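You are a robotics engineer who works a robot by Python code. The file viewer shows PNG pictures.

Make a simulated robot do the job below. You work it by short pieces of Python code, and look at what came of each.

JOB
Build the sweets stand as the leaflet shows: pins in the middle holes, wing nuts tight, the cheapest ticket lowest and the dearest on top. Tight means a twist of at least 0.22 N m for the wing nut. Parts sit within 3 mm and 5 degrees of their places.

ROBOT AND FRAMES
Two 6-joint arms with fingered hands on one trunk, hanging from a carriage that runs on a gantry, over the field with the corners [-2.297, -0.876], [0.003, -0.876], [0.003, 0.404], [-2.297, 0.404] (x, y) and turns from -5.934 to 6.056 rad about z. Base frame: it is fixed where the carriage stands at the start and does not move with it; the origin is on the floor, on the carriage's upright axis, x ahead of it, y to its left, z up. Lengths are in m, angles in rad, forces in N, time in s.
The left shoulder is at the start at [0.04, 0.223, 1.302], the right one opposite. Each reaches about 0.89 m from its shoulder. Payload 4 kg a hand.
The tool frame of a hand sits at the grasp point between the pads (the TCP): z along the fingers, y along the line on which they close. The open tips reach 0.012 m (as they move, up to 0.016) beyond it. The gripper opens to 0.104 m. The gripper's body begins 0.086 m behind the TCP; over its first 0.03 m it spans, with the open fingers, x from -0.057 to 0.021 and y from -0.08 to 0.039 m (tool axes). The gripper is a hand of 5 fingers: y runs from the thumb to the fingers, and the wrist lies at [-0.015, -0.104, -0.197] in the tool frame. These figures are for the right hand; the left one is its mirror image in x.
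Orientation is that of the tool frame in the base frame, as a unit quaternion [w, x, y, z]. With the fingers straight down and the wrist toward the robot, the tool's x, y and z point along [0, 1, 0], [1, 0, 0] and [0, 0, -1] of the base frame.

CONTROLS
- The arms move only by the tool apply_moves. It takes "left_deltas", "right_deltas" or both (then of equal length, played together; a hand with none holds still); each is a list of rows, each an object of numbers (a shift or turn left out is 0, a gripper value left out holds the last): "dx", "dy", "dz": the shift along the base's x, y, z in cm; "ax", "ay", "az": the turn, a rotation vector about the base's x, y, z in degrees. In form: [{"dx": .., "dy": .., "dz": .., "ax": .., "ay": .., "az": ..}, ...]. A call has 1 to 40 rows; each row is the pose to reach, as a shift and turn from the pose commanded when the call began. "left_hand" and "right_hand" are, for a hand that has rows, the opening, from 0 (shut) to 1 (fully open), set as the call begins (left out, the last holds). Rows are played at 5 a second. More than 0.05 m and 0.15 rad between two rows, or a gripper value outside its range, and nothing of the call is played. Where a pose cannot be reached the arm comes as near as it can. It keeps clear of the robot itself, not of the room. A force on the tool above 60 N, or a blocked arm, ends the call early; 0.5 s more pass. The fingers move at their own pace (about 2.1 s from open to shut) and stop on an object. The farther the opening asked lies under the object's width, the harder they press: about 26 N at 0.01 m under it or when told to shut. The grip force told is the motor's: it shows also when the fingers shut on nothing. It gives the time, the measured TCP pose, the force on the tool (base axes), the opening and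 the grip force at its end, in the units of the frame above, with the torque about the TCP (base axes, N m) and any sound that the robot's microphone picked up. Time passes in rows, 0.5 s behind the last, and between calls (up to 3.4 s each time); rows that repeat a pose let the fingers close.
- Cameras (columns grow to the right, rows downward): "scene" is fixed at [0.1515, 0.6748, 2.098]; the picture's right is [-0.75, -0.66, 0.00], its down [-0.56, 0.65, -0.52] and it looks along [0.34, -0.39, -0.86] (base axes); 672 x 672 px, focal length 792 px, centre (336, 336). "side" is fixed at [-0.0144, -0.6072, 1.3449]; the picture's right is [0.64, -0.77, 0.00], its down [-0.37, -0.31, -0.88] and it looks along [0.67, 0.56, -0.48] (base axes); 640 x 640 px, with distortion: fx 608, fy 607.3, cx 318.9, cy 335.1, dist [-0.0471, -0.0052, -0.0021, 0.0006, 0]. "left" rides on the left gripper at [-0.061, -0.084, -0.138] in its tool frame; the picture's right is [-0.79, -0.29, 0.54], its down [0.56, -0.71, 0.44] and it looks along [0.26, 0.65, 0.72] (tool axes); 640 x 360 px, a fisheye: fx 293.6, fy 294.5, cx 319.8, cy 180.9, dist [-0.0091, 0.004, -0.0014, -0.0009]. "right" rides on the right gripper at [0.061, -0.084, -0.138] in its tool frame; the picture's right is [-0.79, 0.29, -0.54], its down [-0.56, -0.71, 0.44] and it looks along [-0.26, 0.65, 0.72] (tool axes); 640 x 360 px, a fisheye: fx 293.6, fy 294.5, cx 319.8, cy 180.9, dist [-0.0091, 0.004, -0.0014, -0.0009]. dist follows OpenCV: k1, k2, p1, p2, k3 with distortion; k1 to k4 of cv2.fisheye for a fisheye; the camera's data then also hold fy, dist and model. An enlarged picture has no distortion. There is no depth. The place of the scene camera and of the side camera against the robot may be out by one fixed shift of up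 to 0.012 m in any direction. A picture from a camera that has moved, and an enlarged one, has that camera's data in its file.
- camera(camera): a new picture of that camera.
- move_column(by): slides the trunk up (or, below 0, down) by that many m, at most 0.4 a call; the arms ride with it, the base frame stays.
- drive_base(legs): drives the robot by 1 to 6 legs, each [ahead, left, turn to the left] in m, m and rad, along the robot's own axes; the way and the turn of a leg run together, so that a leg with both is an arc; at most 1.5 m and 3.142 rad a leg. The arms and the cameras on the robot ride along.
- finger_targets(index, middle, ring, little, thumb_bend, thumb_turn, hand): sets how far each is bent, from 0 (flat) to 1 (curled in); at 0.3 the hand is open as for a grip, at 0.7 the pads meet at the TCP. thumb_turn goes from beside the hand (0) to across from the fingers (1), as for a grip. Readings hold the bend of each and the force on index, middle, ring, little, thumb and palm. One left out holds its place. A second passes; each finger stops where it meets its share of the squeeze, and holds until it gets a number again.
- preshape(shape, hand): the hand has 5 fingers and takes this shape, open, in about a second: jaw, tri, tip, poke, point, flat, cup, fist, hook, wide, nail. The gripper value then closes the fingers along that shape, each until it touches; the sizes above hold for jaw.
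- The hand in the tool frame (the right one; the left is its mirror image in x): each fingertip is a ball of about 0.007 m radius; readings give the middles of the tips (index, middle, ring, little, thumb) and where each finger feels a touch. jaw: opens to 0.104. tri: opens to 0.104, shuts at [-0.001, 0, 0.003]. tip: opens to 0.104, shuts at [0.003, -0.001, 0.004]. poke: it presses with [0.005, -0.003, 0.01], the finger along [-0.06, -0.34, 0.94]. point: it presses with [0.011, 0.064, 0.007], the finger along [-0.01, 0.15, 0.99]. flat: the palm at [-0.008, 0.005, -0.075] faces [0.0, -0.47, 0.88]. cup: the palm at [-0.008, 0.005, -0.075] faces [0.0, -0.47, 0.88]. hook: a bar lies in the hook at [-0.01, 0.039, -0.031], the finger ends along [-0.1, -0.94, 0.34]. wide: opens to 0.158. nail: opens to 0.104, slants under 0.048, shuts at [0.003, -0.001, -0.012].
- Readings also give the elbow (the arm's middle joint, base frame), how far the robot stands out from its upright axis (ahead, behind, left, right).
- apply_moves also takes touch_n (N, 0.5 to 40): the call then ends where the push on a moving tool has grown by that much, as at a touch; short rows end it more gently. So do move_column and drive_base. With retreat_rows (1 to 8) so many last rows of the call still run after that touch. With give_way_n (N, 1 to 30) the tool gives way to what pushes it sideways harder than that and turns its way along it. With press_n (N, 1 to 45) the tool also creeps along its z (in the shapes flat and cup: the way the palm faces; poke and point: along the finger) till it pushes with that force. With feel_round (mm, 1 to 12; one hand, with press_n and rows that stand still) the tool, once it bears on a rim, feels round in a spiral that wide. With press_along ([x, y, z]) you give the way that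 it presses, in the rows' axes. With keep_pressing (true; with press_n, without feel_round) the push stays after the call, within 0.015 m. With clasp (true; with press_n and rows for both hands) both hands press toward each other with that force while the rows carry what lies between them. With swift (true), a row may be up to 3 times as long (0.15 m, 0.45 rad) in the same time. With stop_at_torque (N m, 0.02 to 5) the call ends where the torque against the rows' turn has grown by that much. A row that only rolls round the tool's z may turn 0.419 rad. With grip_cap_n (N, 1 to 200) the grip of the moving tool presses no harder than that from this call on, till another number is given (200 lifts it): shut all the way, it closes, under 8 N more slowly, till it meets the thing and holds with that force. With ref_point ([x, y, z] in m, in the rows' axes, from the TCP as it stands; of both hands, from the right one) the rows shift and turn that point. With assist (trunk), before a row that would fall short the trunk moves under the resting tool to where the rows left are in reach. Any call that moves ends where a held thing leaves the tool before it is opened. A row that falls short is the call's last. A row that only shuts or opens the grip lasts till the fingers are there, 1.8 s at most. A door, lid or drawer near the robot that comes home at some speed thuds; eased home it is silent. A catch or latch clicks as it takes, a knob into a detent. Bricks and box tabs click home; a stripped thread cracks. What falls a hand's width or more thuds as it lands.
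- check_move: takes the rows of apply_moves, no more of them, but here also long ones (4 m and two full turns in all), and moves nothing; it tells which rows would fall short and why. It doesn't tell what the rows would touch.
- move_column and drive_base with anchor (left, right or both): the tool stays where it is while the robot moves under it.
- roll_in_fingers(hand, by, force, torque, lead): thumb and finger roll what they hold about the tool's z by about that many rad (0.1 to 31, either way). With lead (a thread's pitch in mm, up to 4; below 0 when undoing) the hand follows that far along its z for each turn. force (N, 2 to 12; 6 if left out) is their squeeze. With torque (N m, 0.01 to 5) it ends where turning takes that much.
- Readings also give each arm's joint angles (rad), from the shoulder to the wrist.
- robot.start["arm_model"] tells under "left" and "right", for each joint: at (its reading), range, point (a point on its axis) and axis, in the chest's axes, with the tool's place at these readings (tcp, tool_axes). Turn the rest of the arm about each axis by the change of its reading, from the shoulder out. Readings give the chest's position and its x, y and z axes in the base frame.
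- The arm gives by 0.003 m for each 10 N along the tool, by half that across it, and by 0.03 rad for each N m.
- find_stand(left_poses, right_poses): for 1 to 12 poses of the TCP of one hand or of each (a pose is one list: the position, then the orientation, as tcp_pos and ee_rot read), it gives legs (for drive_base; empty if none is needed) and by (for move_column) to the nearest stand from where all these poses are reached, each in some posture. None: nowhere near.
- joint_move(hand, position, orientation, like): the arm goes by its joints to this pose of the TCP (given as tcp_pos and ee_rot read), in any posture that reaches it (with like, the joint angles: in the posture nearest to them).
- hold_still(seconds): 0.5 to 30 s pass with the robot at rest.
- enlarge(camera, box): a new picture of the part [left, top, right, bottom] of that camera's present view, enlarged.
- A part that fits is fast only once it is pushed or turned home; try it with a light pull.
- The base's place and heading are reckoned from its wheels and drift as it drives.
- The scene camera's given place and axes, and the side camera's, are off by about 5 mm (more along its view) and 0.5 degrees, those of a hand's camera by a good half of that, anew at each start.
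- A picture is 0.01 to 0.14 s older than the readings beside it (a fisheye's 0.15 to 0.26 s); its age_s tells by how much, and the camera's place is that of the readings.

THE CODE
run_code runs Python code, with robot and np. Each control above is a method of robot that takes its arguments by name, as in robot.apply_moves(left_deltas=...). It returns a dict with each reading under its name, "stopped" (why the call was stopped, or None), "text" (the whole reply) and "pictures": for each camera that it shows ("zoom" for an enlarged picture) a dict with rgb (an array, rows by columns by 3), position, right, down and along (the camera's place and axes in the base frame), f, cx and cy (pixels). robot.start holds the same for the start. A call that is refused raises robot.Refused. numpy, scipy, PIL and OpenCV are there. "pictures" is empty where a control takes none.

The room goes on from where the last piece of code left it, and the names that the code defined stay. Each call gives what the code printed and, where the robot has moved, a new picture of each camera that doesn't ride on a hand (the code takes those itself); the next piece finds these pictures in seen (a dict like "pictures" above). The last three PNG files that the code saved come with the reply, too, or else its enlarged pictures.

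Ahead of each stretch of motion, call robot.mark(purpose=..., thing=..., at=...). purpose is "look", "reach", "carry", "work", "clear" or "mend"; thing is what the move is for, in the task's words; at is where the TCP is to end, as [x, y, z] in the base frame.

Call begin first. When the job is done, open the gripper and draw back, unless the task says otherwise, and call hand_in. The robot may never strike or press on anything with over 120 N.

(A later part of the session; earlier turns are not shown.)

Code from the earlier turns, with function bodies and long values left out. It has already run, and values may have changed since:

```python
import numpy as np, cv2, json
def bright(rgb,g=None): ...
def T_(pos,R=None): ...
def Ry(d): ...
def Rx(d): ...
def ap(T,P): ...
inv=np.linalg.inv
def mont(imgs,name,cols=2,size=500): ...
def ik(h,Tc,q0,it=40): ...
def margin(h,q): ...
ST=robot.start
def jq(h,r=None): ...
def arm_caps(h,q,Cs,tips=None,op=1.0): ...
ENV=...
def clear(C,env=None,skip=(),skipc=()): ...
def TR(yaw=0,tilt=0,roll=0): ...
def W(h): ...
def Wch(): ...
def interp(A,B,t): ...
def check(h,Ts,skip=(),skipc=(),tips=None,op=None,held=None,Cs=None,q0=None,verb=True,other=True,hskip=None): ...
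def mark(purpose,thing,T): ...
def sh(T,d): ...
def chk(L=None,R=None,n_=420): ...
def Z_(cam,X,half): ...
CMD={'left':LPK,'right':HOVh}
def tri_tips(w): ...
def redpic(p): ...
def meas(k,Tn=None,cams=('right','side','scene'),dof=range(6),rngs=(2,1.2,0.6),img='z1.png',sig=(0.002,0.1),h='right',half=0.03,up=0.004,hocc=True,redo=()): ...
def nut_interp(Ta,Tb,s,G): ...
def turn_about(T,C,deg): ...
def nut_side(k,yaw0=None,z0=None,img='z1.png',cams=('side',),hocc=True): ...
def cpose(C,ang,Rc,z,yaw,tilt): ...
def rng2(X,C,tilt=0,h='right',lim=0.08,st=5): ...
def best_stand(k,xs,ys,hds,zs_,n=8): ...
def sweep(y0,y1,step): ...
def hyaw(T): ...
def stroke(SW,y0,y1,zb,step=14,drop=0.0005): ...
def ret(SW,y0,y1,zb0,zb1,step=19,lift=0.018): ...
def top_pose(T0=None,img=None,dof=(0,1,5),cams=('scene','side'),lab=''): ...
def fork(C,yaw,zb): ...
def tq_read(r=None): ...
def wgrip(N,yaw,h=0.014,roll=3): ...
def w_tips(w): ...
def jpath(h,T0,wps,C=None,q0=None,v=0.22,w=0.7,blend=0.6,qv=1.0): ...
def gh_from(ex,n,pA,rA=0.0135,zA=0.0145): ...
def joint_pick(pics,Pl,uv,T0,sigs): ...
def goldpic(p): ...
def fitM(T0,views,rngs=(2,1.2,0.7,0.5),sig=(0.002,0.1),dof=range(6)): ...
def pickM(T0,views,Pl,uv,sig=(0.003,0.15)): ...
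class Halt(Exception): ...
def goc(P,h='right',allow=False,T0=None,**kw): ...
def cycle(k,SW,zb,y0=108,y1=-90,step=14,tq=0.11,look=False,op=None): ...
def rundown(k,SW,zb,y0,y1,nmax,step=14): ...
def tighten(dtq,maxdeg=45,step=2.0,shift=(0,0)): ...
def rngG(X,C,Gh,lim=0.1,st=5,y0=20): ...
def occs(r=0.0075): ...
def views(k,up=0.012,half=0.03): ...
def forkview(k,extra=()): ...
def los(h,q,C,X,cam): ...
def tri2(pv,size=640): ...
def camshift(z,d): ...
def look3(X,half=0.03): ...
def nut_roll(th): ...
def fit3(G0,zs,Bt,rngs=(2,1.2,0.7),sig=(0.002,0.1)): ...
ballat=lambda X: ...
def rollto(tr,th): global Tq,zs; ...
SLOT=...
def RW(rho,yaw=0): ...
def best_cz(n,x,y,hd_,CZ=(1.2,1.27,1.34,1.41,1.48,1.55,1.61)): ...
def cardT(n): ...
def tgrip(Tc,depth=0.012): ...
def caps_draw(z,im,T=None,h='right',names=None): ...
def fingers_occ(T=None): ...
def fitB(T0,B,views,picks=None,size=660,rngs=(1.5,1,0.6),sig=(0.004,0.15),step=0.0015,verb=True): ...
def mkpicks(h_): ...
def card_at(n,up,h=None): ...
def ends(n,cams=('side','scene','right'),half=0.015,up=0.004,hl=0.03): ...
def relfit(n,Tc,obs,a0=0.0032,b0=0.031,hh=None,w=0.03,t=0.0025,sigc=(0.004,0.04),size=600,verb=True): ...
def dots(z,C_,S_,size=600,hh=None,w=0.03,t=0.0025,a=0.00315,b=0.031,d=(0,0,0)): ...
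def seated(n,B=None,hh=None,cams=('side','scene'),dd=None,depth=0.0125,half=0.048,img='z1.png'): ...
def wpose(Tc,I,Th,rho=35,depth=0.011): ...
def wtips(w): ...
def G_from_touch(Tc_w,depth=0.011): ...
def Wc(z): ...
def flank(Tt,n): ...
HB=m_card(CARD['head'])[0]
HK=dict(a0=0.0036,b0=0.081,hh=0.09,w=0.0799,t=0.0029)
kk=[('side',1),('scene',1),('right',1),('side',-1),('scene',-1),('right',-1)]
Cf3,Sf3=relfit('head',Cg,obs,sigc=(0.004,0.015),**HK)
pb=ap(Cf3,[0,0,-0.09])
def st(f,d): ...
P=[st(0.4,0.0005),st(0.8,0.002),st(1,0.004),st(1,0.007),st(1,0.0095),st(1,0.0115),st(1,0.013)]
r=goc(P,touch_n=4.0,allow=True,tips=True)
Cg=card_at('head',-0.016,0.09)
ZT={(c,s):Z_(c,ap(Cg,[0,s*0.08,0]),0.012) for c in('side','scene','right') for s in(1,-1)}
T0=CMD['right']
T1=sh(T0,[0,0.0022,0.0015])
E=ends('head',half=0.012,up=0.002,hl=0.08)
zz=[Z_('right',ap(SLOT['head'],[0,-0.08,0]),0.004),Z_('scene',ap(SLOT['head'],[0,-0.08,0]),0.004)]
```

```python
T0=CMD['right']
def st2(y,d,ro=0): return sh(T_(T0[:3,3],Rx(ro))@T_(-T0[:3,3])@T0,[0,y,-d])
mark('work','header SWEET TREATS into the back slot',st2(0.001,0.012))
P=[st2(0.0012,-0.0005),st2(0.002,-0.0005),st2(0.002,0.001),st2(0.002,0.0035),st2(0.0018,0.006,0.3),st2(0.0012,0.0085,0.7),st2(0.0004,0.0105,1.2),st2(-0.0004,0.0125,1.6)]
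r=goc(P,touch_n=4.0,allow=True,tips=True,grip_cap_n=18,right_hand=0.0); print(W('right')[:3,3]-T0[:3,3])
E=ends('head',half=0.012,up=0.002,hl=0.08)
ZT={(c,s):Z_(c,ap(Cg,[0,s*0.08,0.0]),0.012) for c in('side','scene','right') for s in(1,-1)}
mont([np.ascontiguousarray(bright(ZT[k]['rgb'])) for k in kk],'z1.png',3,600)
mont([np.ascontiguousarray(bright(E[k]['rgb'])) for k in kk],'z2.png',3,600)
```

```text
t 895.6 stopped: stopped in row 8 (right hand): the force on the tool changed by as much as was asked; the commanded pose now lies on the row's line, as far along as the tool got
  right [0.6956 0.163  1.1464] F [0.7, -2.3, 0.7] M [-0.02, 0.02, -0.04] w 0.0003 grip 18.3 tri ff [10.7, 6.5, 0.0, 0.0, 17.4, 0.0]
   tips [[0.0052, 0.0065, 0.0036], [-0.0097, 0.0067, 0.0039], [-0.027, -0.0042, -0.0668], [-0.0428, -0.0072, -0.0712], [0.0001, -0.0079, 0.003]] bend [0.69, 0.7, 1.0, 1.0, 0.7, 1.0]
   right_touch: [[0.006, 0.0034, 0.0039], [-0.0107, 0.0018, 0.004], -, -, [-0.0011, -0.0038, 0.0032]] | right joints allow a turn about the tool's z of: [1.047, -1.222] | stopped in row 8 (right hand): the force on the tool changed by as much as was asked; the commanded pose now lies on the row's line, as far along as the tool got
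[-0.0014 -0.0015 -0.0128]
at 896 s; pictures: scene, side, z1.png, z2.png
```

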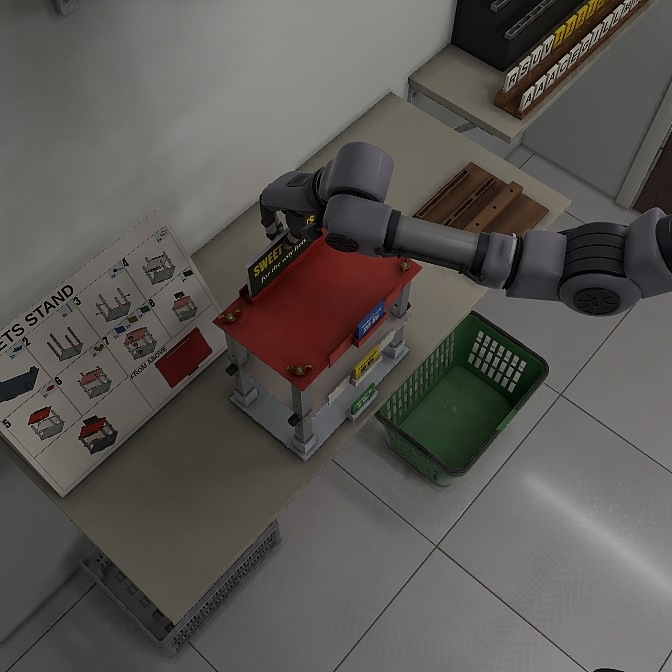

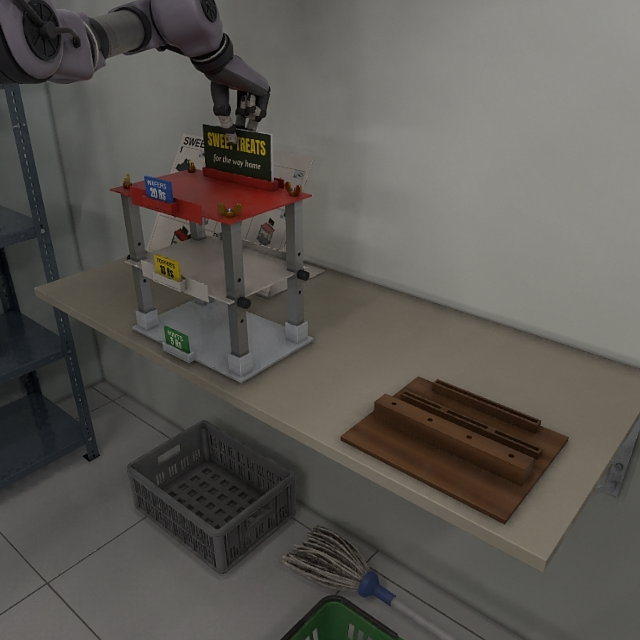

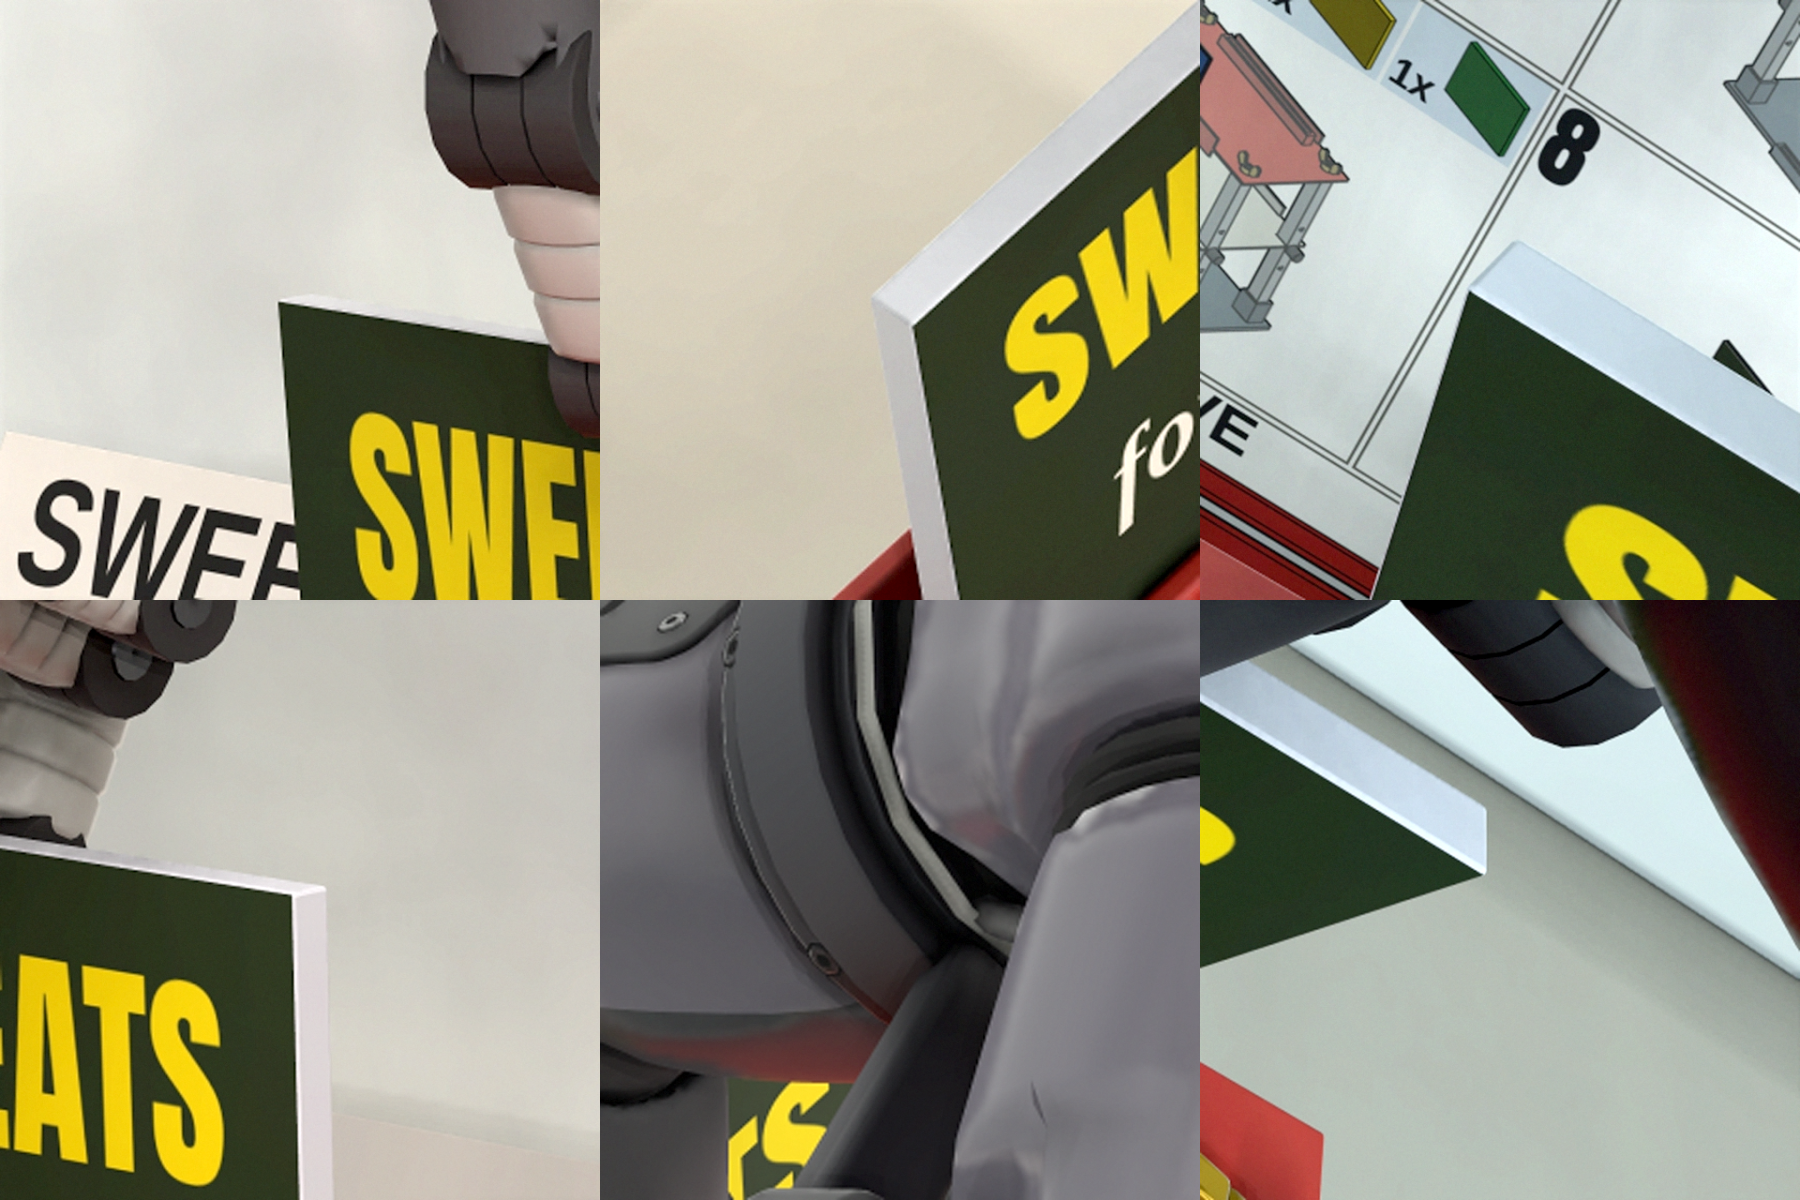

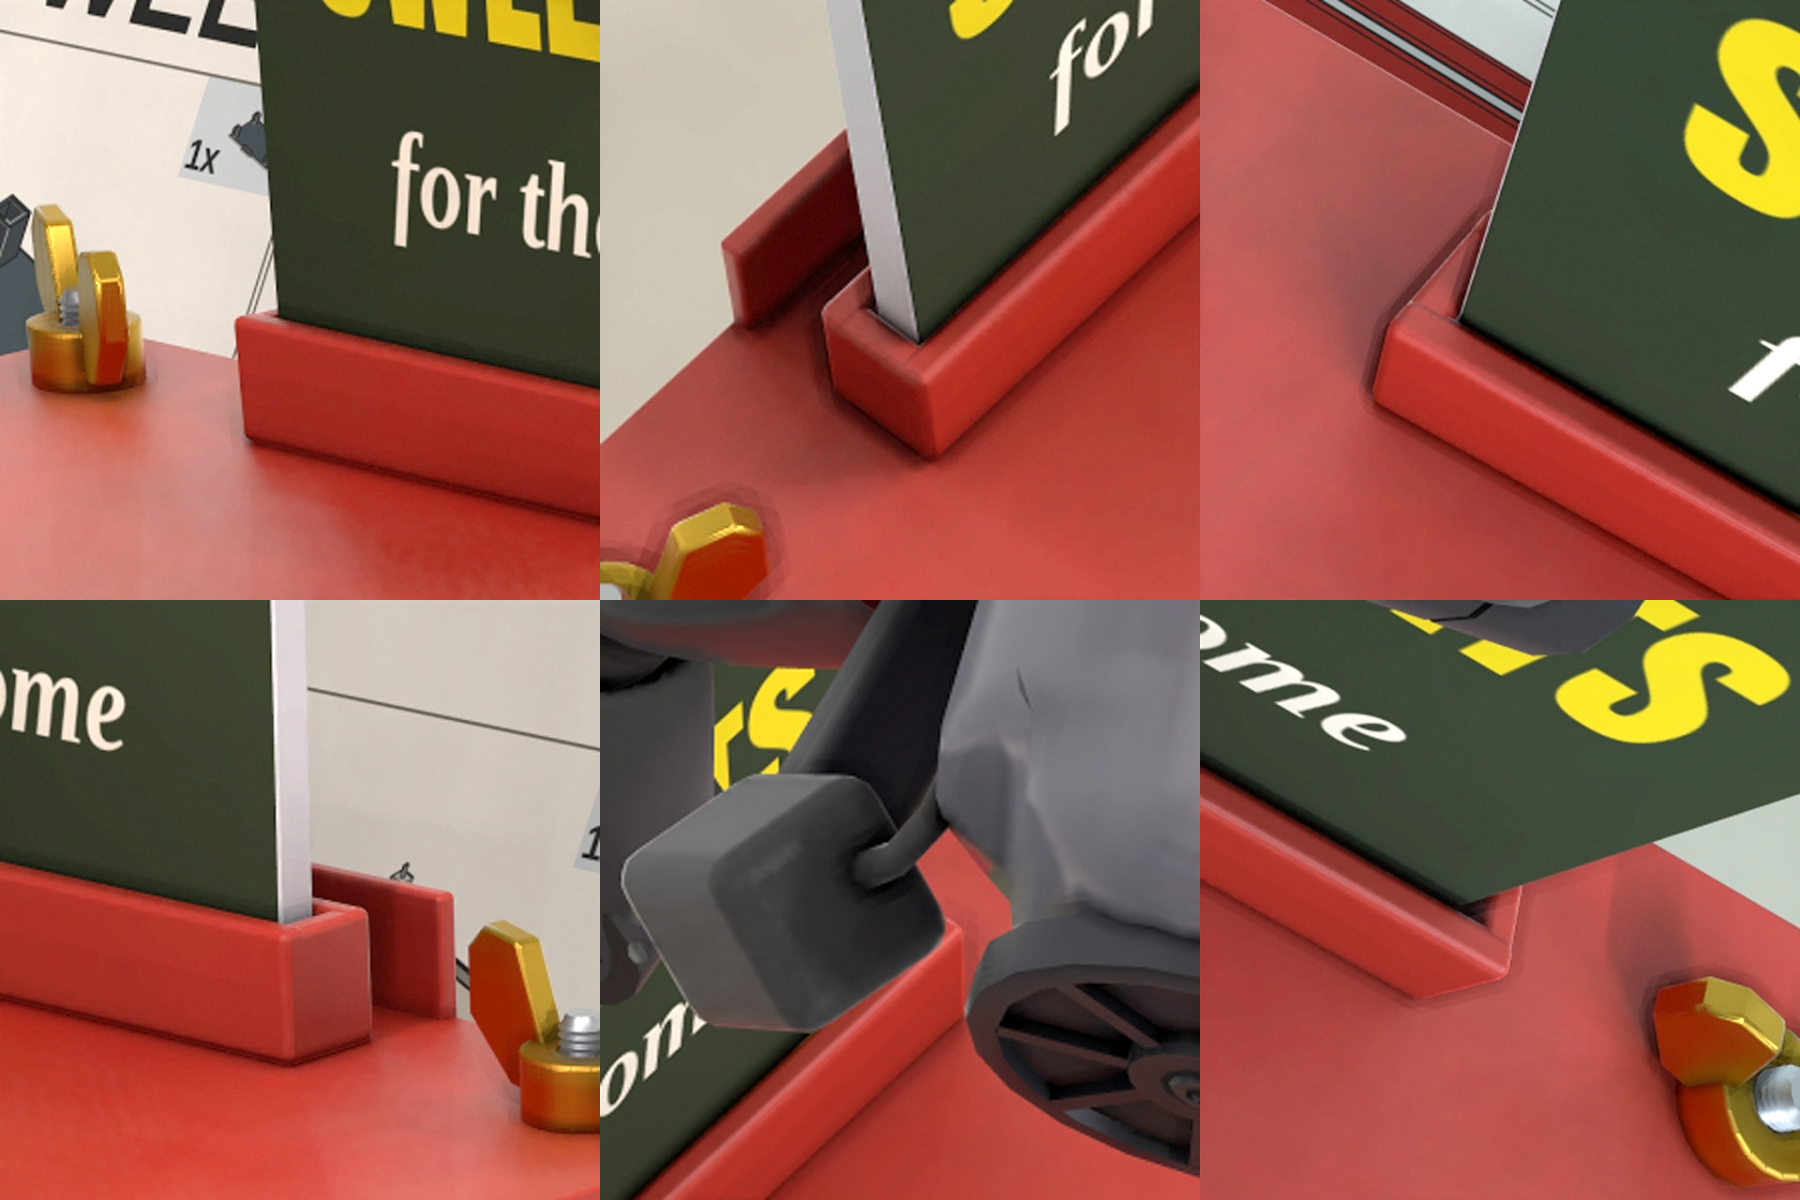

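```python
obs=[(ZT[('side',1)],'C',(-1,1,0),(278,302)),(ZT[('scene',1)],'C',(-1,1,0),(314,325)),(ZT[('scene',1)],'C',(1,1,0),(271,298)),
(ZT[('right',1)],'C',(-1,1,0),(269,291)),(ZT[('right',1)],'C',(1,1,0),(319,240)),(ZT[('side',-1)],'C',(-1,-1,0),(293,296)),(ZT[('side',-1)],'C',(1,-1,0),(326,286)),
(ZT[('right',-1)],'C',(-1,-1,0),(285,275)),(ZT[('right',-1)],'C',(1,-1,0),(287,208)),
(E[('side',1)],'S',(-1,1,0),(272,314)),(E[('scene',1)],'S',(1,1,0),(267,308)),(E[('scene',1)],'S',(-1,1,0),(316,345)),(E[('right',1)],'S',(-1,1,0),(255,320)),
(E[('side',-1)],'S',(-1,-1,0),(289,324)),(E[('side',-1)],'S',(1,-1,0),(338,311)),(E[('right',-1)],'S',(-1,-1,0),(286,332))]
Cf4,Sf4=relfit('head',Cg,obs,sigc=(0.004,0.015),**HK); print(np.round(inv(Sf4)@Cf4,4))
```

```text
res [ 0.  -0.2 -0.2  0.2 -0.  -0.1  0.   0.2  0.   0.1 -0.  -0.2  0.1  0.1 -0.   0.1 -0.1 -0.   0.2  0.2 -0.1 -0.2  0.4  0.  -0.3 -0.3 -0.   0.1 -0.4  0.   0.6
 -0.2]
  slot 7.9 x 163.2 yaw +0.26 {'right': [0.5, 1.0, 1.4], 'scene': [-0.7, 0.6, -0.6], 'side': [0.3, 0.0, 0.6]}
  card bottom in slot frame: left [  1.05  81.02 -15.95] right [  2.12 -78.77 -15.82] lean -0.2 sd [0.64 0.19 0.19]
[[ 1.     -0.0067 -0.0029  0.0013]
 [ 0.0067  1.      0.0008  0.0012]
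 [ 0.0029 -0.0008  1.      0.0741]
 [ 0.      0.      0.      1.    ]]
at 896 s; pictures: none, as the robot has not moved
```

```python
ENV['head']=(HB,card_at('head',-0.016,0.09))
T0=CMD['right']
Pa=[T0,T0]+[sh(T0,[0,0,d]) for d in (0.002,0.009,0.02,0.034,0.048)]
Pb=None
for end in ([0.50,-0.20,1.21],[0.54,-0.2,1.21],[0.58,-0.2,1.21]):
    try:
        Pb=jpath('right',Pa[-1],[sh(T0,[-0.012,-0.03,0.075]),T_(end,TR(0))],v=0.2,w=0.6)
        q=check('right',Pb,tips=tri_tips(0.03)); print(np.round([p[:3,3] for p in Pb],3).tolist())
        if q is not None and chk(R=Pa+Pb): break
    except AssertionError as e_: print('fail',e_); Pb=None
assert Pb is not None
mark('clear','header SWEET TREATS',Pb[-1])
r=goc(Pa+Pb,tips=True,right_hand=0.3)
Ths=seated('head',B=HB,hh=0.09,depth=0.016,half=0.1)
```

```text
fail [ 0.5  -0.2   1.21]
fail [ 0.54 -0.2   1.21]
fail [ 0.58 -0.2   1.21]
Traceback (most recent call last):
  File "code433", line 11, in <module>
    assert Pb is not None
           ^^^^^^^^^^^^^^
AssertionError
at 896 s; pictures: none, as the robot has not moved
```

```python
C=Wch(); q0=jq('right')
for end in ([0.45,-0.05,1.22],[0.5,-0.05,1.2],[0.55,-0.05,1.2],[0.6,-0.1,1.2],[0.65,-0.15,1.2],[0.5,-0.1,1.17],[0.45,0.0,1.2]):
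    for R_ in (T0[:3,:3],Ry(-15)@TR(-15)):
        q,ok=ik('right',inv(C)@T_(end,R_),q0,100); print(end,ok,round(margin('right',q),2),np.round(q,2))
```

```text
[0.45, -0.05, 1.22] True 0.13 [-0.46  0.76  2.38  0.14 -1.29  1.03]
[0.45, -0.05, 1.22] True 0.2 [-0.34  0.2   2.32 -0.44 -1.32  0.87]
[0.5, -0.05, 1.2] True 0.31 [-0.29  0.67  2.2   0.19 -1.26  0.88]
[0.5, -0.05, 1.2] True 0.37 [-0.24  0.28  2.15 -0.38 -1.27  0.93]
[0.55, -0.05, 1.2] True 0.46 [-0.13  0.64  2.05  0.25 -1.26  0.77]
[0.55, -0.05, 1.2] True 0.5 [-0.11  0.34  2.01 -0.31 -1.25  0.93]
[0.6, -0.1, 1.2] True 0.63 [-0.1   0.82  1.88  0.43 -1.1   0.78]
[0.6, -0.1, 1.2] True 0.63 [-0.09  0.57  1.88 -0.13 -1.16  1.03]
[0.65, -0.15, 1.2] True 0.85 [ 0.    0.89  1.67  0.58 -1.    0.63]
[0.65, -0.15, 1.2] True 0.81 [-0.04  0.71  1.71  0.02 -1.03  1.04]
[0.5, -0.1, 1.17] True 0.4 [-0.51  0.93  2.12  0.21 -0.96  1.13]
[0.5, -0.1, 1.17] True 0.43 [-0.4   0.51  2.09 -0.3  -1.13  1.18]
[0.45, 0.0, 1.2] True 0.21 [-0.24  0.27  2.3  -0.05 -1.42  0.61]
[0.45, 0.0, 1.2] True 0.3 [-0.25 -0.08  2.21 -0.61 -1.21  0.72]
at 896 s; pictures: none, as the robot has not moved
```

```python
Pb=jpath('right',Pa[-1],[sh(T0,[-0.012,-0.03,0.075]),T_([0.58,-0.12,1.21],T0[:3,:3])],v=0.2,w=0.6)
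q=check('right',Pb,tips=tri_tips(0.03)); print(np.round([p[:3,3] for p in Pb],3).tolist())
assert q is not None and chk(R=Pa+Pb)
mark('clear','header SWEET TREATS',Pb[-1])
r=goc(Pa+Pb,tips=True,right_hand=0.35)
Ths=seated('head',B=HB,hh=0.09,depth=0.016,half=0.1)
```

```text
right 13 rows; margin 0.44 maxdq 0.16 clear (0.0327, 'head', 't1', 0) self (0.336, 'upper', 'upper', 0) held (9,) q [-0.29  1.04  1.97  0.46 -0.98  0.99]
[[0.694, 0.157, 1.199], [0.691, 0.143, 1.204], [0.688, 0.119, 1.206], [0.684, 0.087, 1.204], [0.682, 0.052, 1.196], [0.678, 0.015, 1.189], [0.671, -0.023, 1.186], [0.661, -0.06, 1.187], [0.646, -0.094, 1.192], [0.626, -0.117, 1.201], [0.604, -0.123, 1.207], [0.588, -0.122, 1.21], [0.58, -0.12, 1.21]]
  check_move: every row is in reach
t 901.3 stopped: None
  right [ 0.582  -0.1204  1.2093] F [0.0, -0.6, 0.1] M [0.02, 0.02, -0.03] w 0.0365 grip 0.1 tri ff [0.1, 0.1, 0.0, 0.1, 0.0, 0.0]
   tips [[0.0079, 0.0248, 0.004], [-0.0094, 0.0247, 0.0038], [-0.0265, -0.007, -0.056], [-0.0421, -0.0097, -0.0621], [0.0003, -0.0264, 0.0037]] bend [0.56, 0.56, 0.95, 0.96, 0.55, 1.0]
   right joints allow a turn about the tool's z of: [1.396, -0.524]
  head bottom middle in slot frame [  0.3   1.3 -16.8] lean -0.5 roll -0.0 yaw 0.7
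at 901 s; pictures: scene, side, z1.png
```

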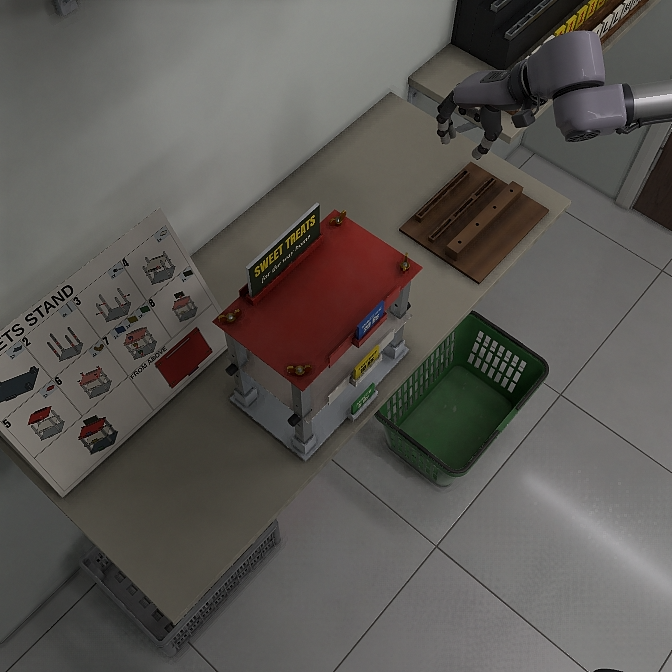

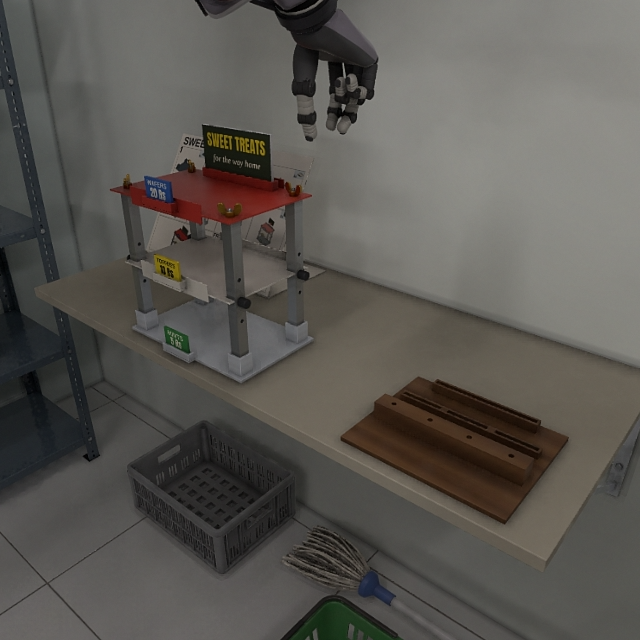

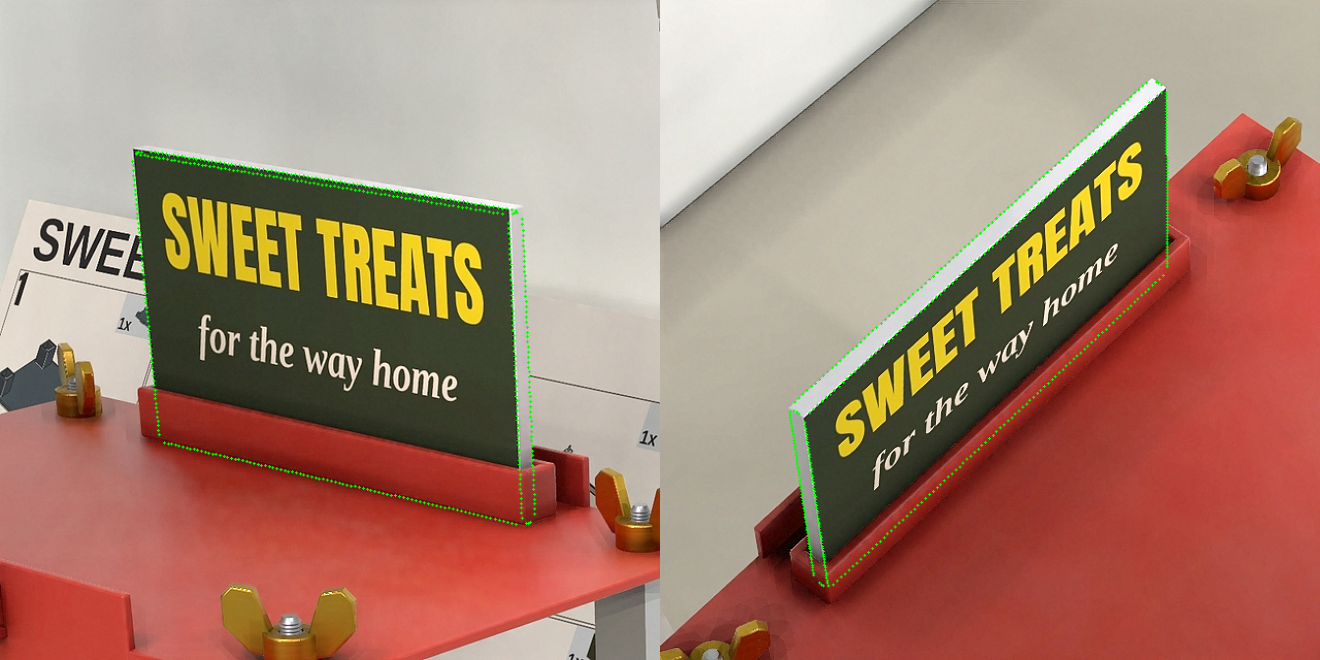

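```python
def zb(cam,box):
    z=robot.enlarge(camera=cam,box=box)['pictures']['zoom']; return np.ascontiguousarray(bright(z['rgb']))
mont([zb('side',[85,110,365,390]),zb('scene',[180,195,450,465])],'z1.png',2,950)
mont([zb('scene',[0,200,130,330]),zb('scene',[95,215,225,345]),zb('scene',[0,330,130,460]),zb('scene',[100,285,230,415])],'z2.png',2,800)
zs=[Z_(c,ap(SLOT[n],[0,0,0.012]),0.045) for c in('side','scene') for n in('green','yellow','blue')]
mont([np.ascontiguousarray(bright(z['rgb'])) for z in zs],'z3.png',3,600); ZF=zs
```

```text
at 901 s; pictures: z1.png, z2.png, z3.png
```

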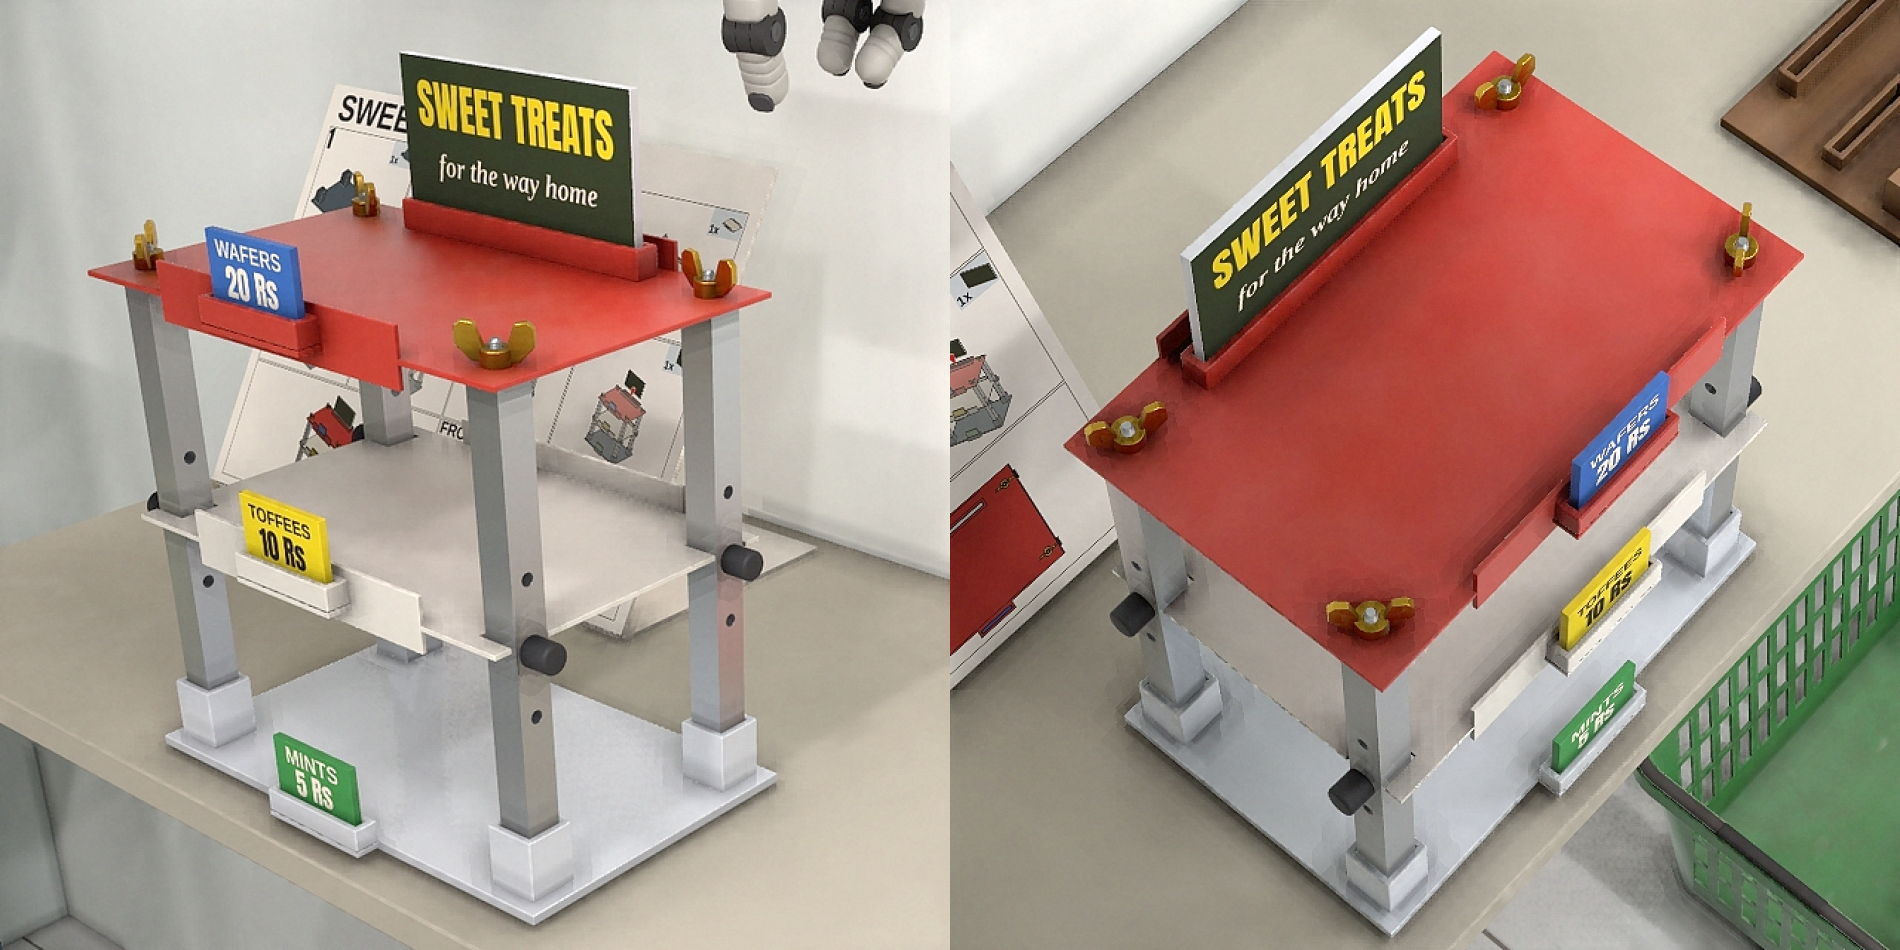

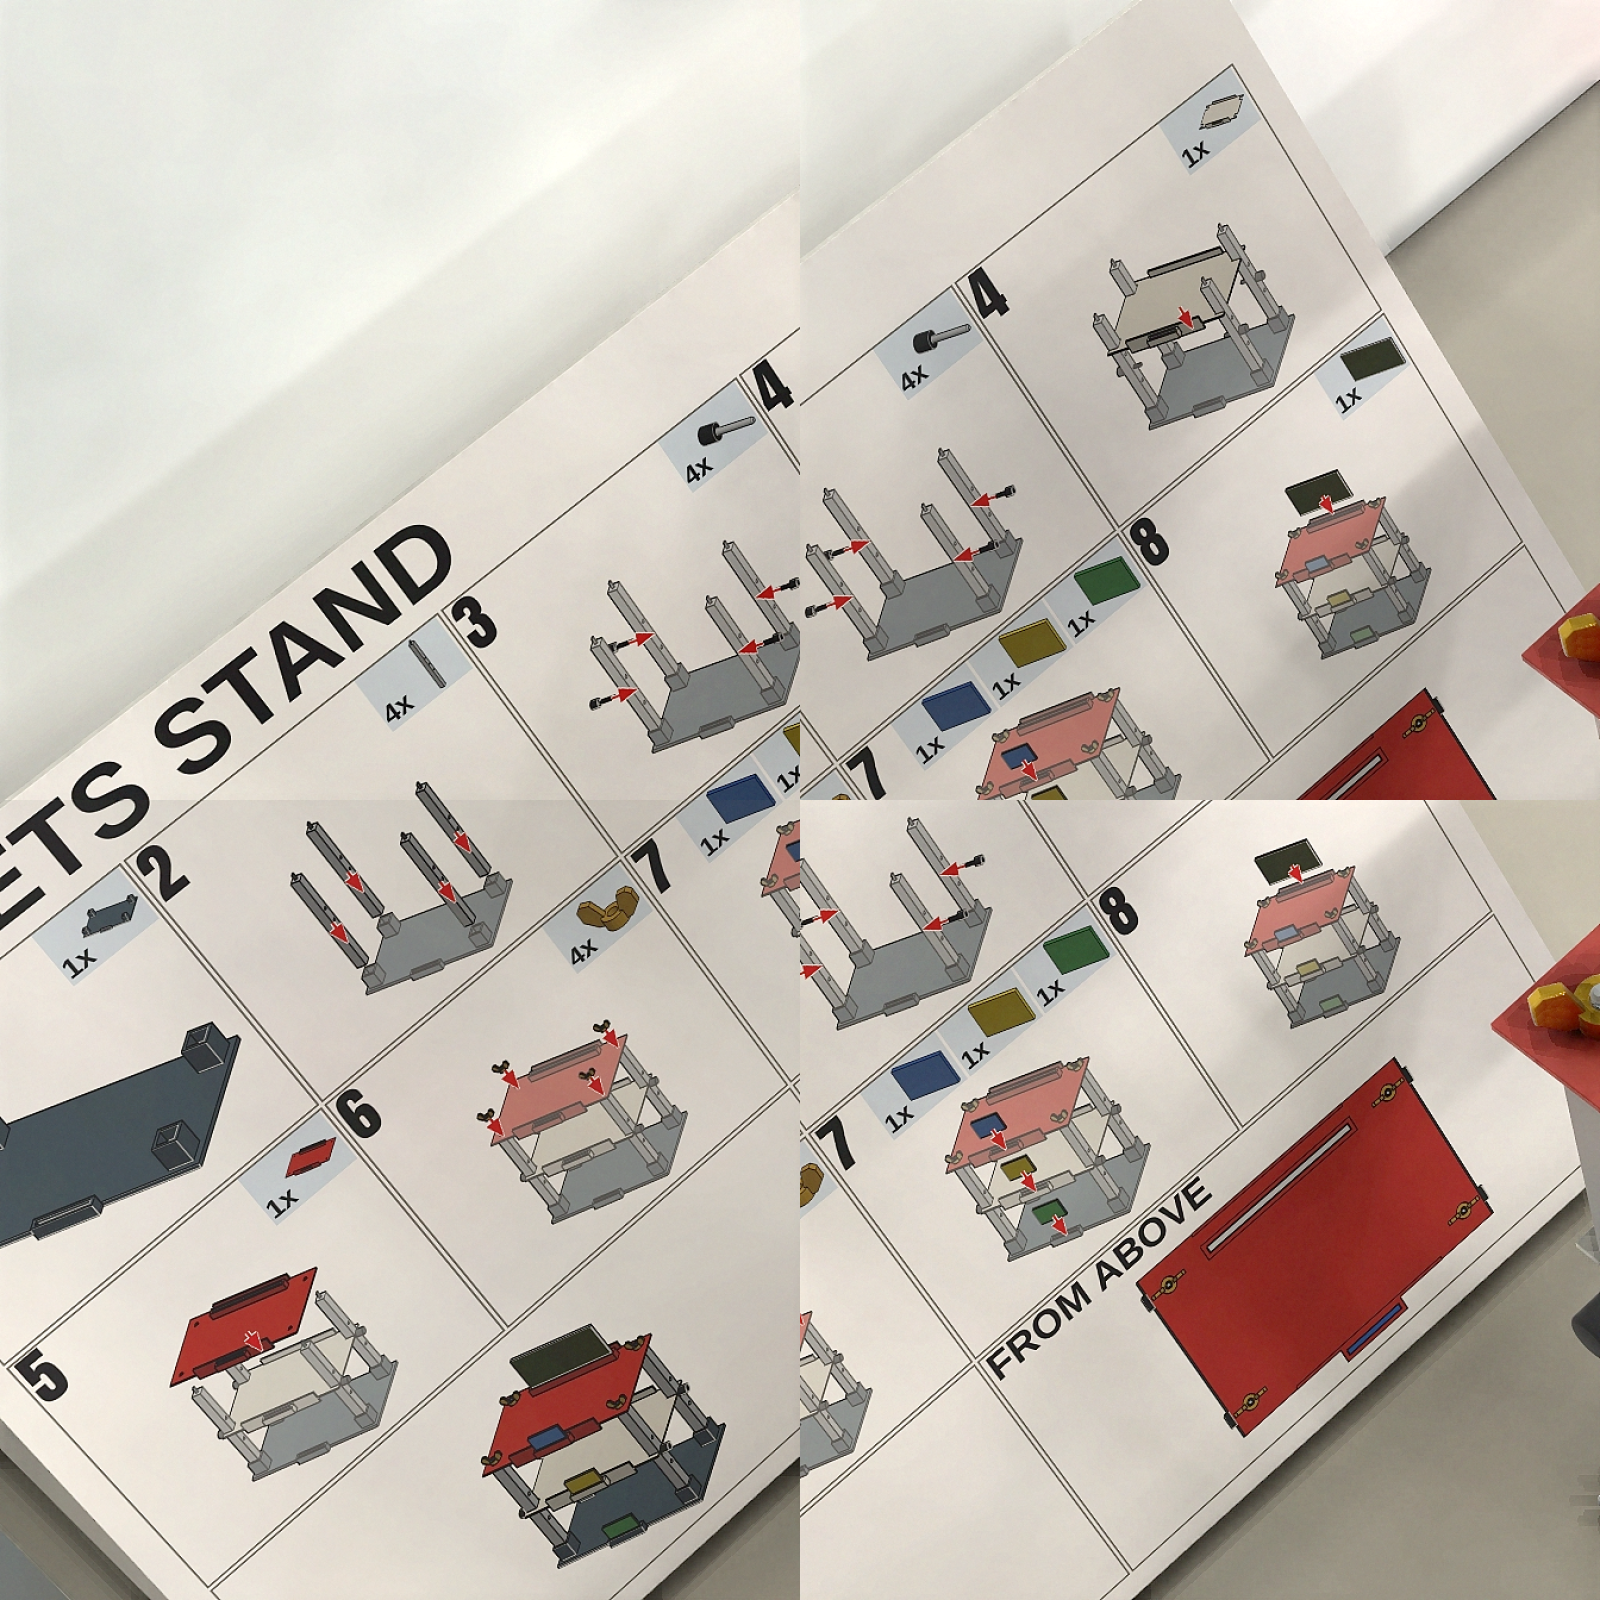

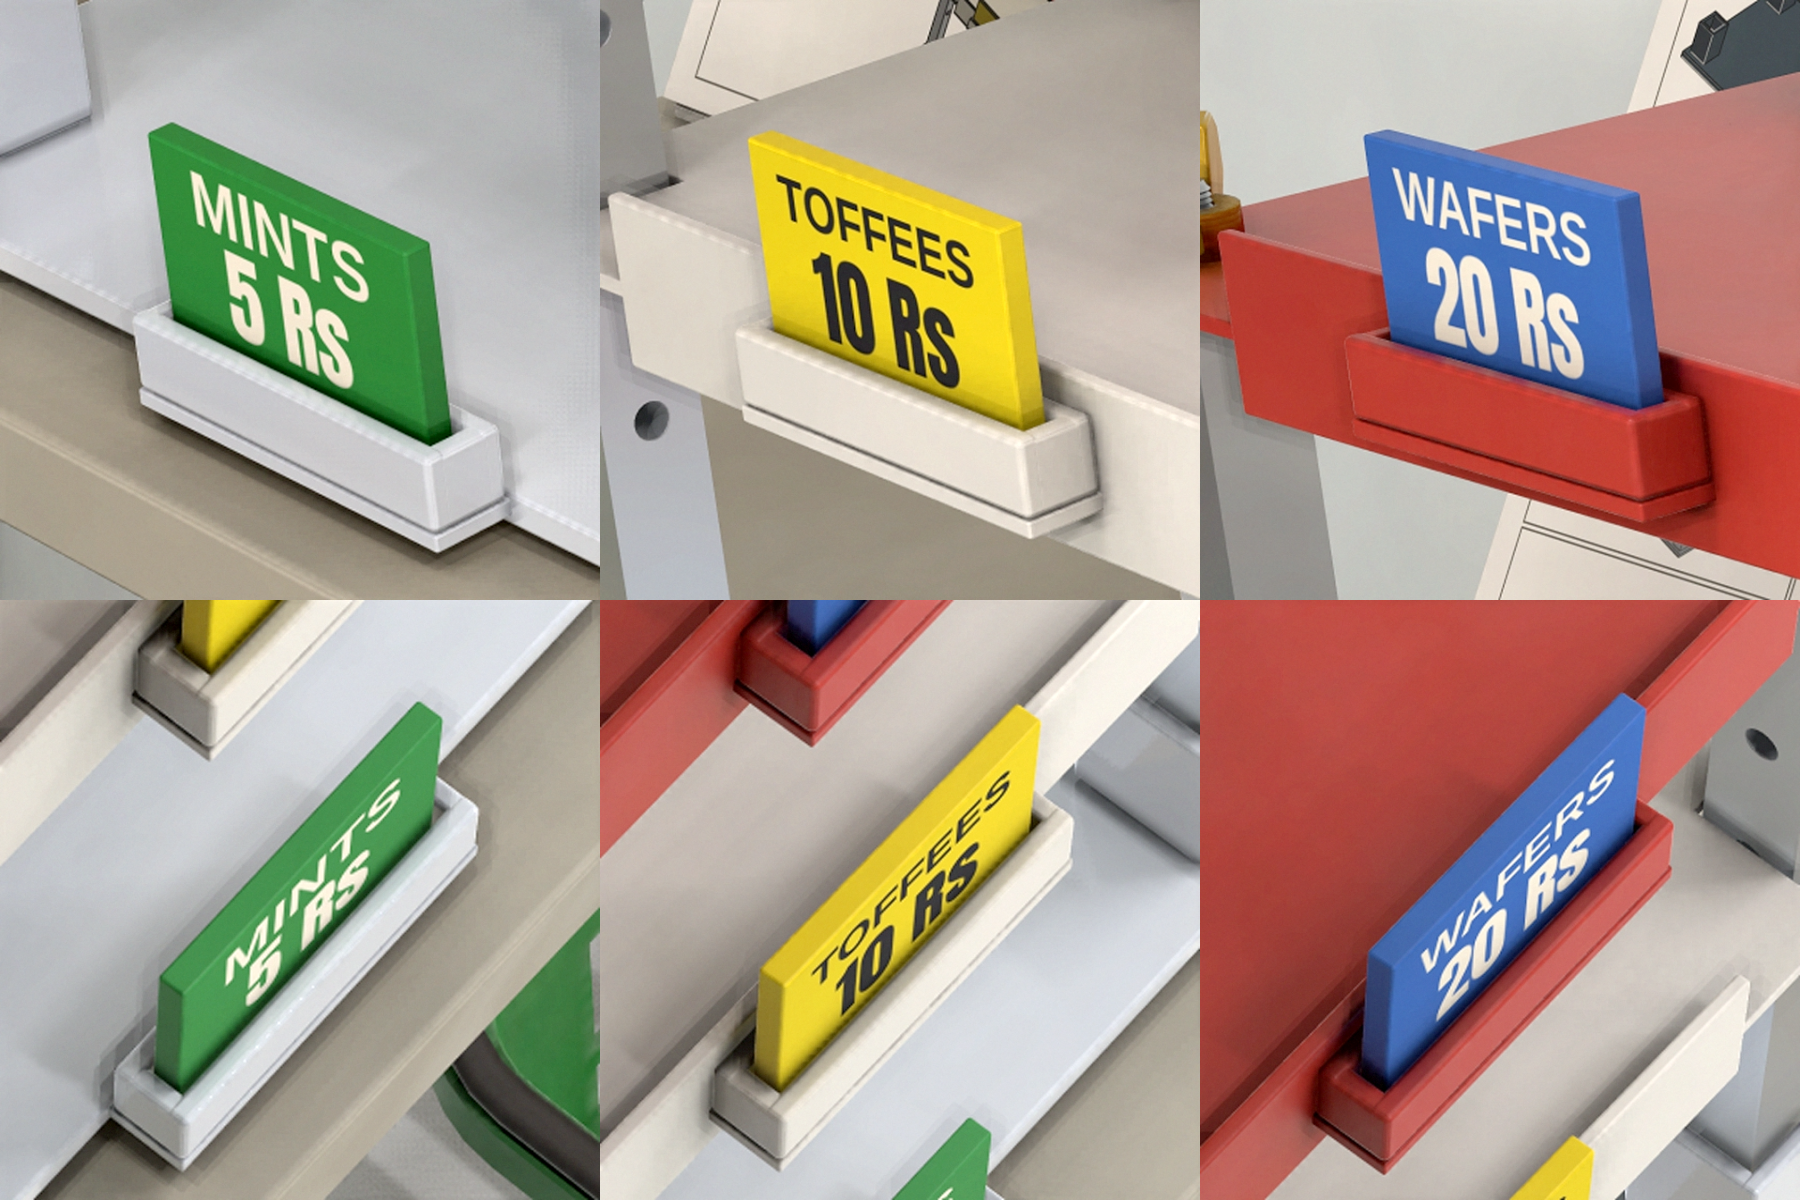

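```python
og=[(ZF[0],'C',(-1,1,0),(149,134)),(ZF[0],'C',(1,1,0),(172,122)),(ZF[0],'C',(-1,-1,0),(407,255)),(ZF[0],'C',(1,-1,0),(430,241)),(ZF[0],'S',(-1,-1,0),(431,447)),(ZF[0],'S',(1,-1,0),(468,428)),
(ZF[3],'C',(1,1,0),(160,377)),(ZF[3],'C',(-1,1,0),(183,394)),(ZF[3],'C',(1,-1,0),(419,102)),(ZF[3],'C',(-1,-1,0),(442,117)),(ZF[3],'S',(-1,1,0),(184,495)),(ZF[3],'S',(1,1,0),(148,468))]
oy=[(ZF[1],'C',(-1,1,0),(149,140)),(ZF[1],'C',(1,1,0),(172,130)),(ZF[1],'C',(-1,-1,0),(397,235)),(ZF[1],'C',(1,-1,0),(421,222)),(ZF[1],'S',(-1,-1,0),(423,432)),(ZF[1],'S',(1,-1,0),(462,416)),
(ZF[4],'C',(1,1,0),(159,367)),(ZF[4],'C',(-1,1,0),(180,384)),(ZF[4],'C',(1,-1,0),(418,105)),(ZF[4],'C',(-1,-1,0),(441,121)),(ZF[4],'S',(-1,1,0),(181,494)),(ZF[4],'S',(1,1,0),(146,467))]
for n,o in (('green',og),('yellow',oy)):
    C_,S_=relfit(n,card_at(n,-0.0126),o,sigc=(0.003,0.03)); print(n,'top middle',np.round((inv(S_)@C_)[:3,3]*1000,1))
ims=[]
for n in ('pinP--','pinP+-','pinP-+','pinP++'):
    X=ENV[n][1][:3,3]; print(n,np.round(X,4))
    for c in ('side','scene'): ims.append(np.ascontiguousarray(bright(Z_(c,X,0.03)['rgb'])))
mont(ims,'z1.png',4,480)
ims=[np.ascontiguousarray(bright(Z_('side',ENV[n][1][:3,3],0.025)['rgb'])) for n in ('nutP--','nutP+-','nutP-+','nutP++')]
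mont(ims,'z2.png',4,480)
print(ST['left_width'],ST['right_width'],clear(arm_caps('right',jq('right'),Wch(),ST['right_fingertips'],1)),clear(arm_caps('left',jq('left'),Wch(),ST['left_fingertips'],1)))
```

```text
res [-0.3 -0.   0.2 -0.  -0.2 -0.   0.3  0.1  0.  -0.1 -0.1  0.  -0.4 -0.1  0.1  0.4 -0.1 -0.6  0.4  0.1 -0.   0.  -0.  -0.1]
  slot 6.9 x 62.4 yaw +0.09 {'scene': [-0.5, -0.1, -0.4], 'side': [0.3, -0.5, -0.6]}
  card bottom in slot frame: left [  0.14  30.9  -12.77] right [  0.1 -29.1 -12.7] lean 0.1 sd [0.62 0.29 0.43]
green top middle [ 0.2  0.9 31.3]
  res [-0.2 -0.1  0.3 -0.  -0.2 -0.1  0.2  0.3  0.1 -0.1 -0.2  0.1 -0.5 -0.   0.2  0.4 -0.1 -0.4  0.3  0.1  0.1 -0.  -0.1 -0.1]
  slot 7.1 x 62.6 yaw +0.20 {'scene': [-0.8, 0.3, -0.7], 'side': [-0.0, 0.2, 0.3]}
  card bottom in slot frame: left [  0.9   30.69 -13.07] right [  0.12 -29.3  -13.  ] lean -0.8 sd [0.65 0.31 0.36]
yellow top middle [-0.1  0.8 31. ]
pinP-- [0.5578 0.0241 0.9372]
pinP+- [0.6978 0.026  0.9375]
pinP-+ [0.5539 0.2937 0.9378]
pinP++ [0.6942 0.2965 0.9375]
0.0306 0.0365 (0.1725, 'nutP--', 't0') (0.3105, 'shelving', 'f3')
at 901 s; pictures: z1.png, z2.png
```

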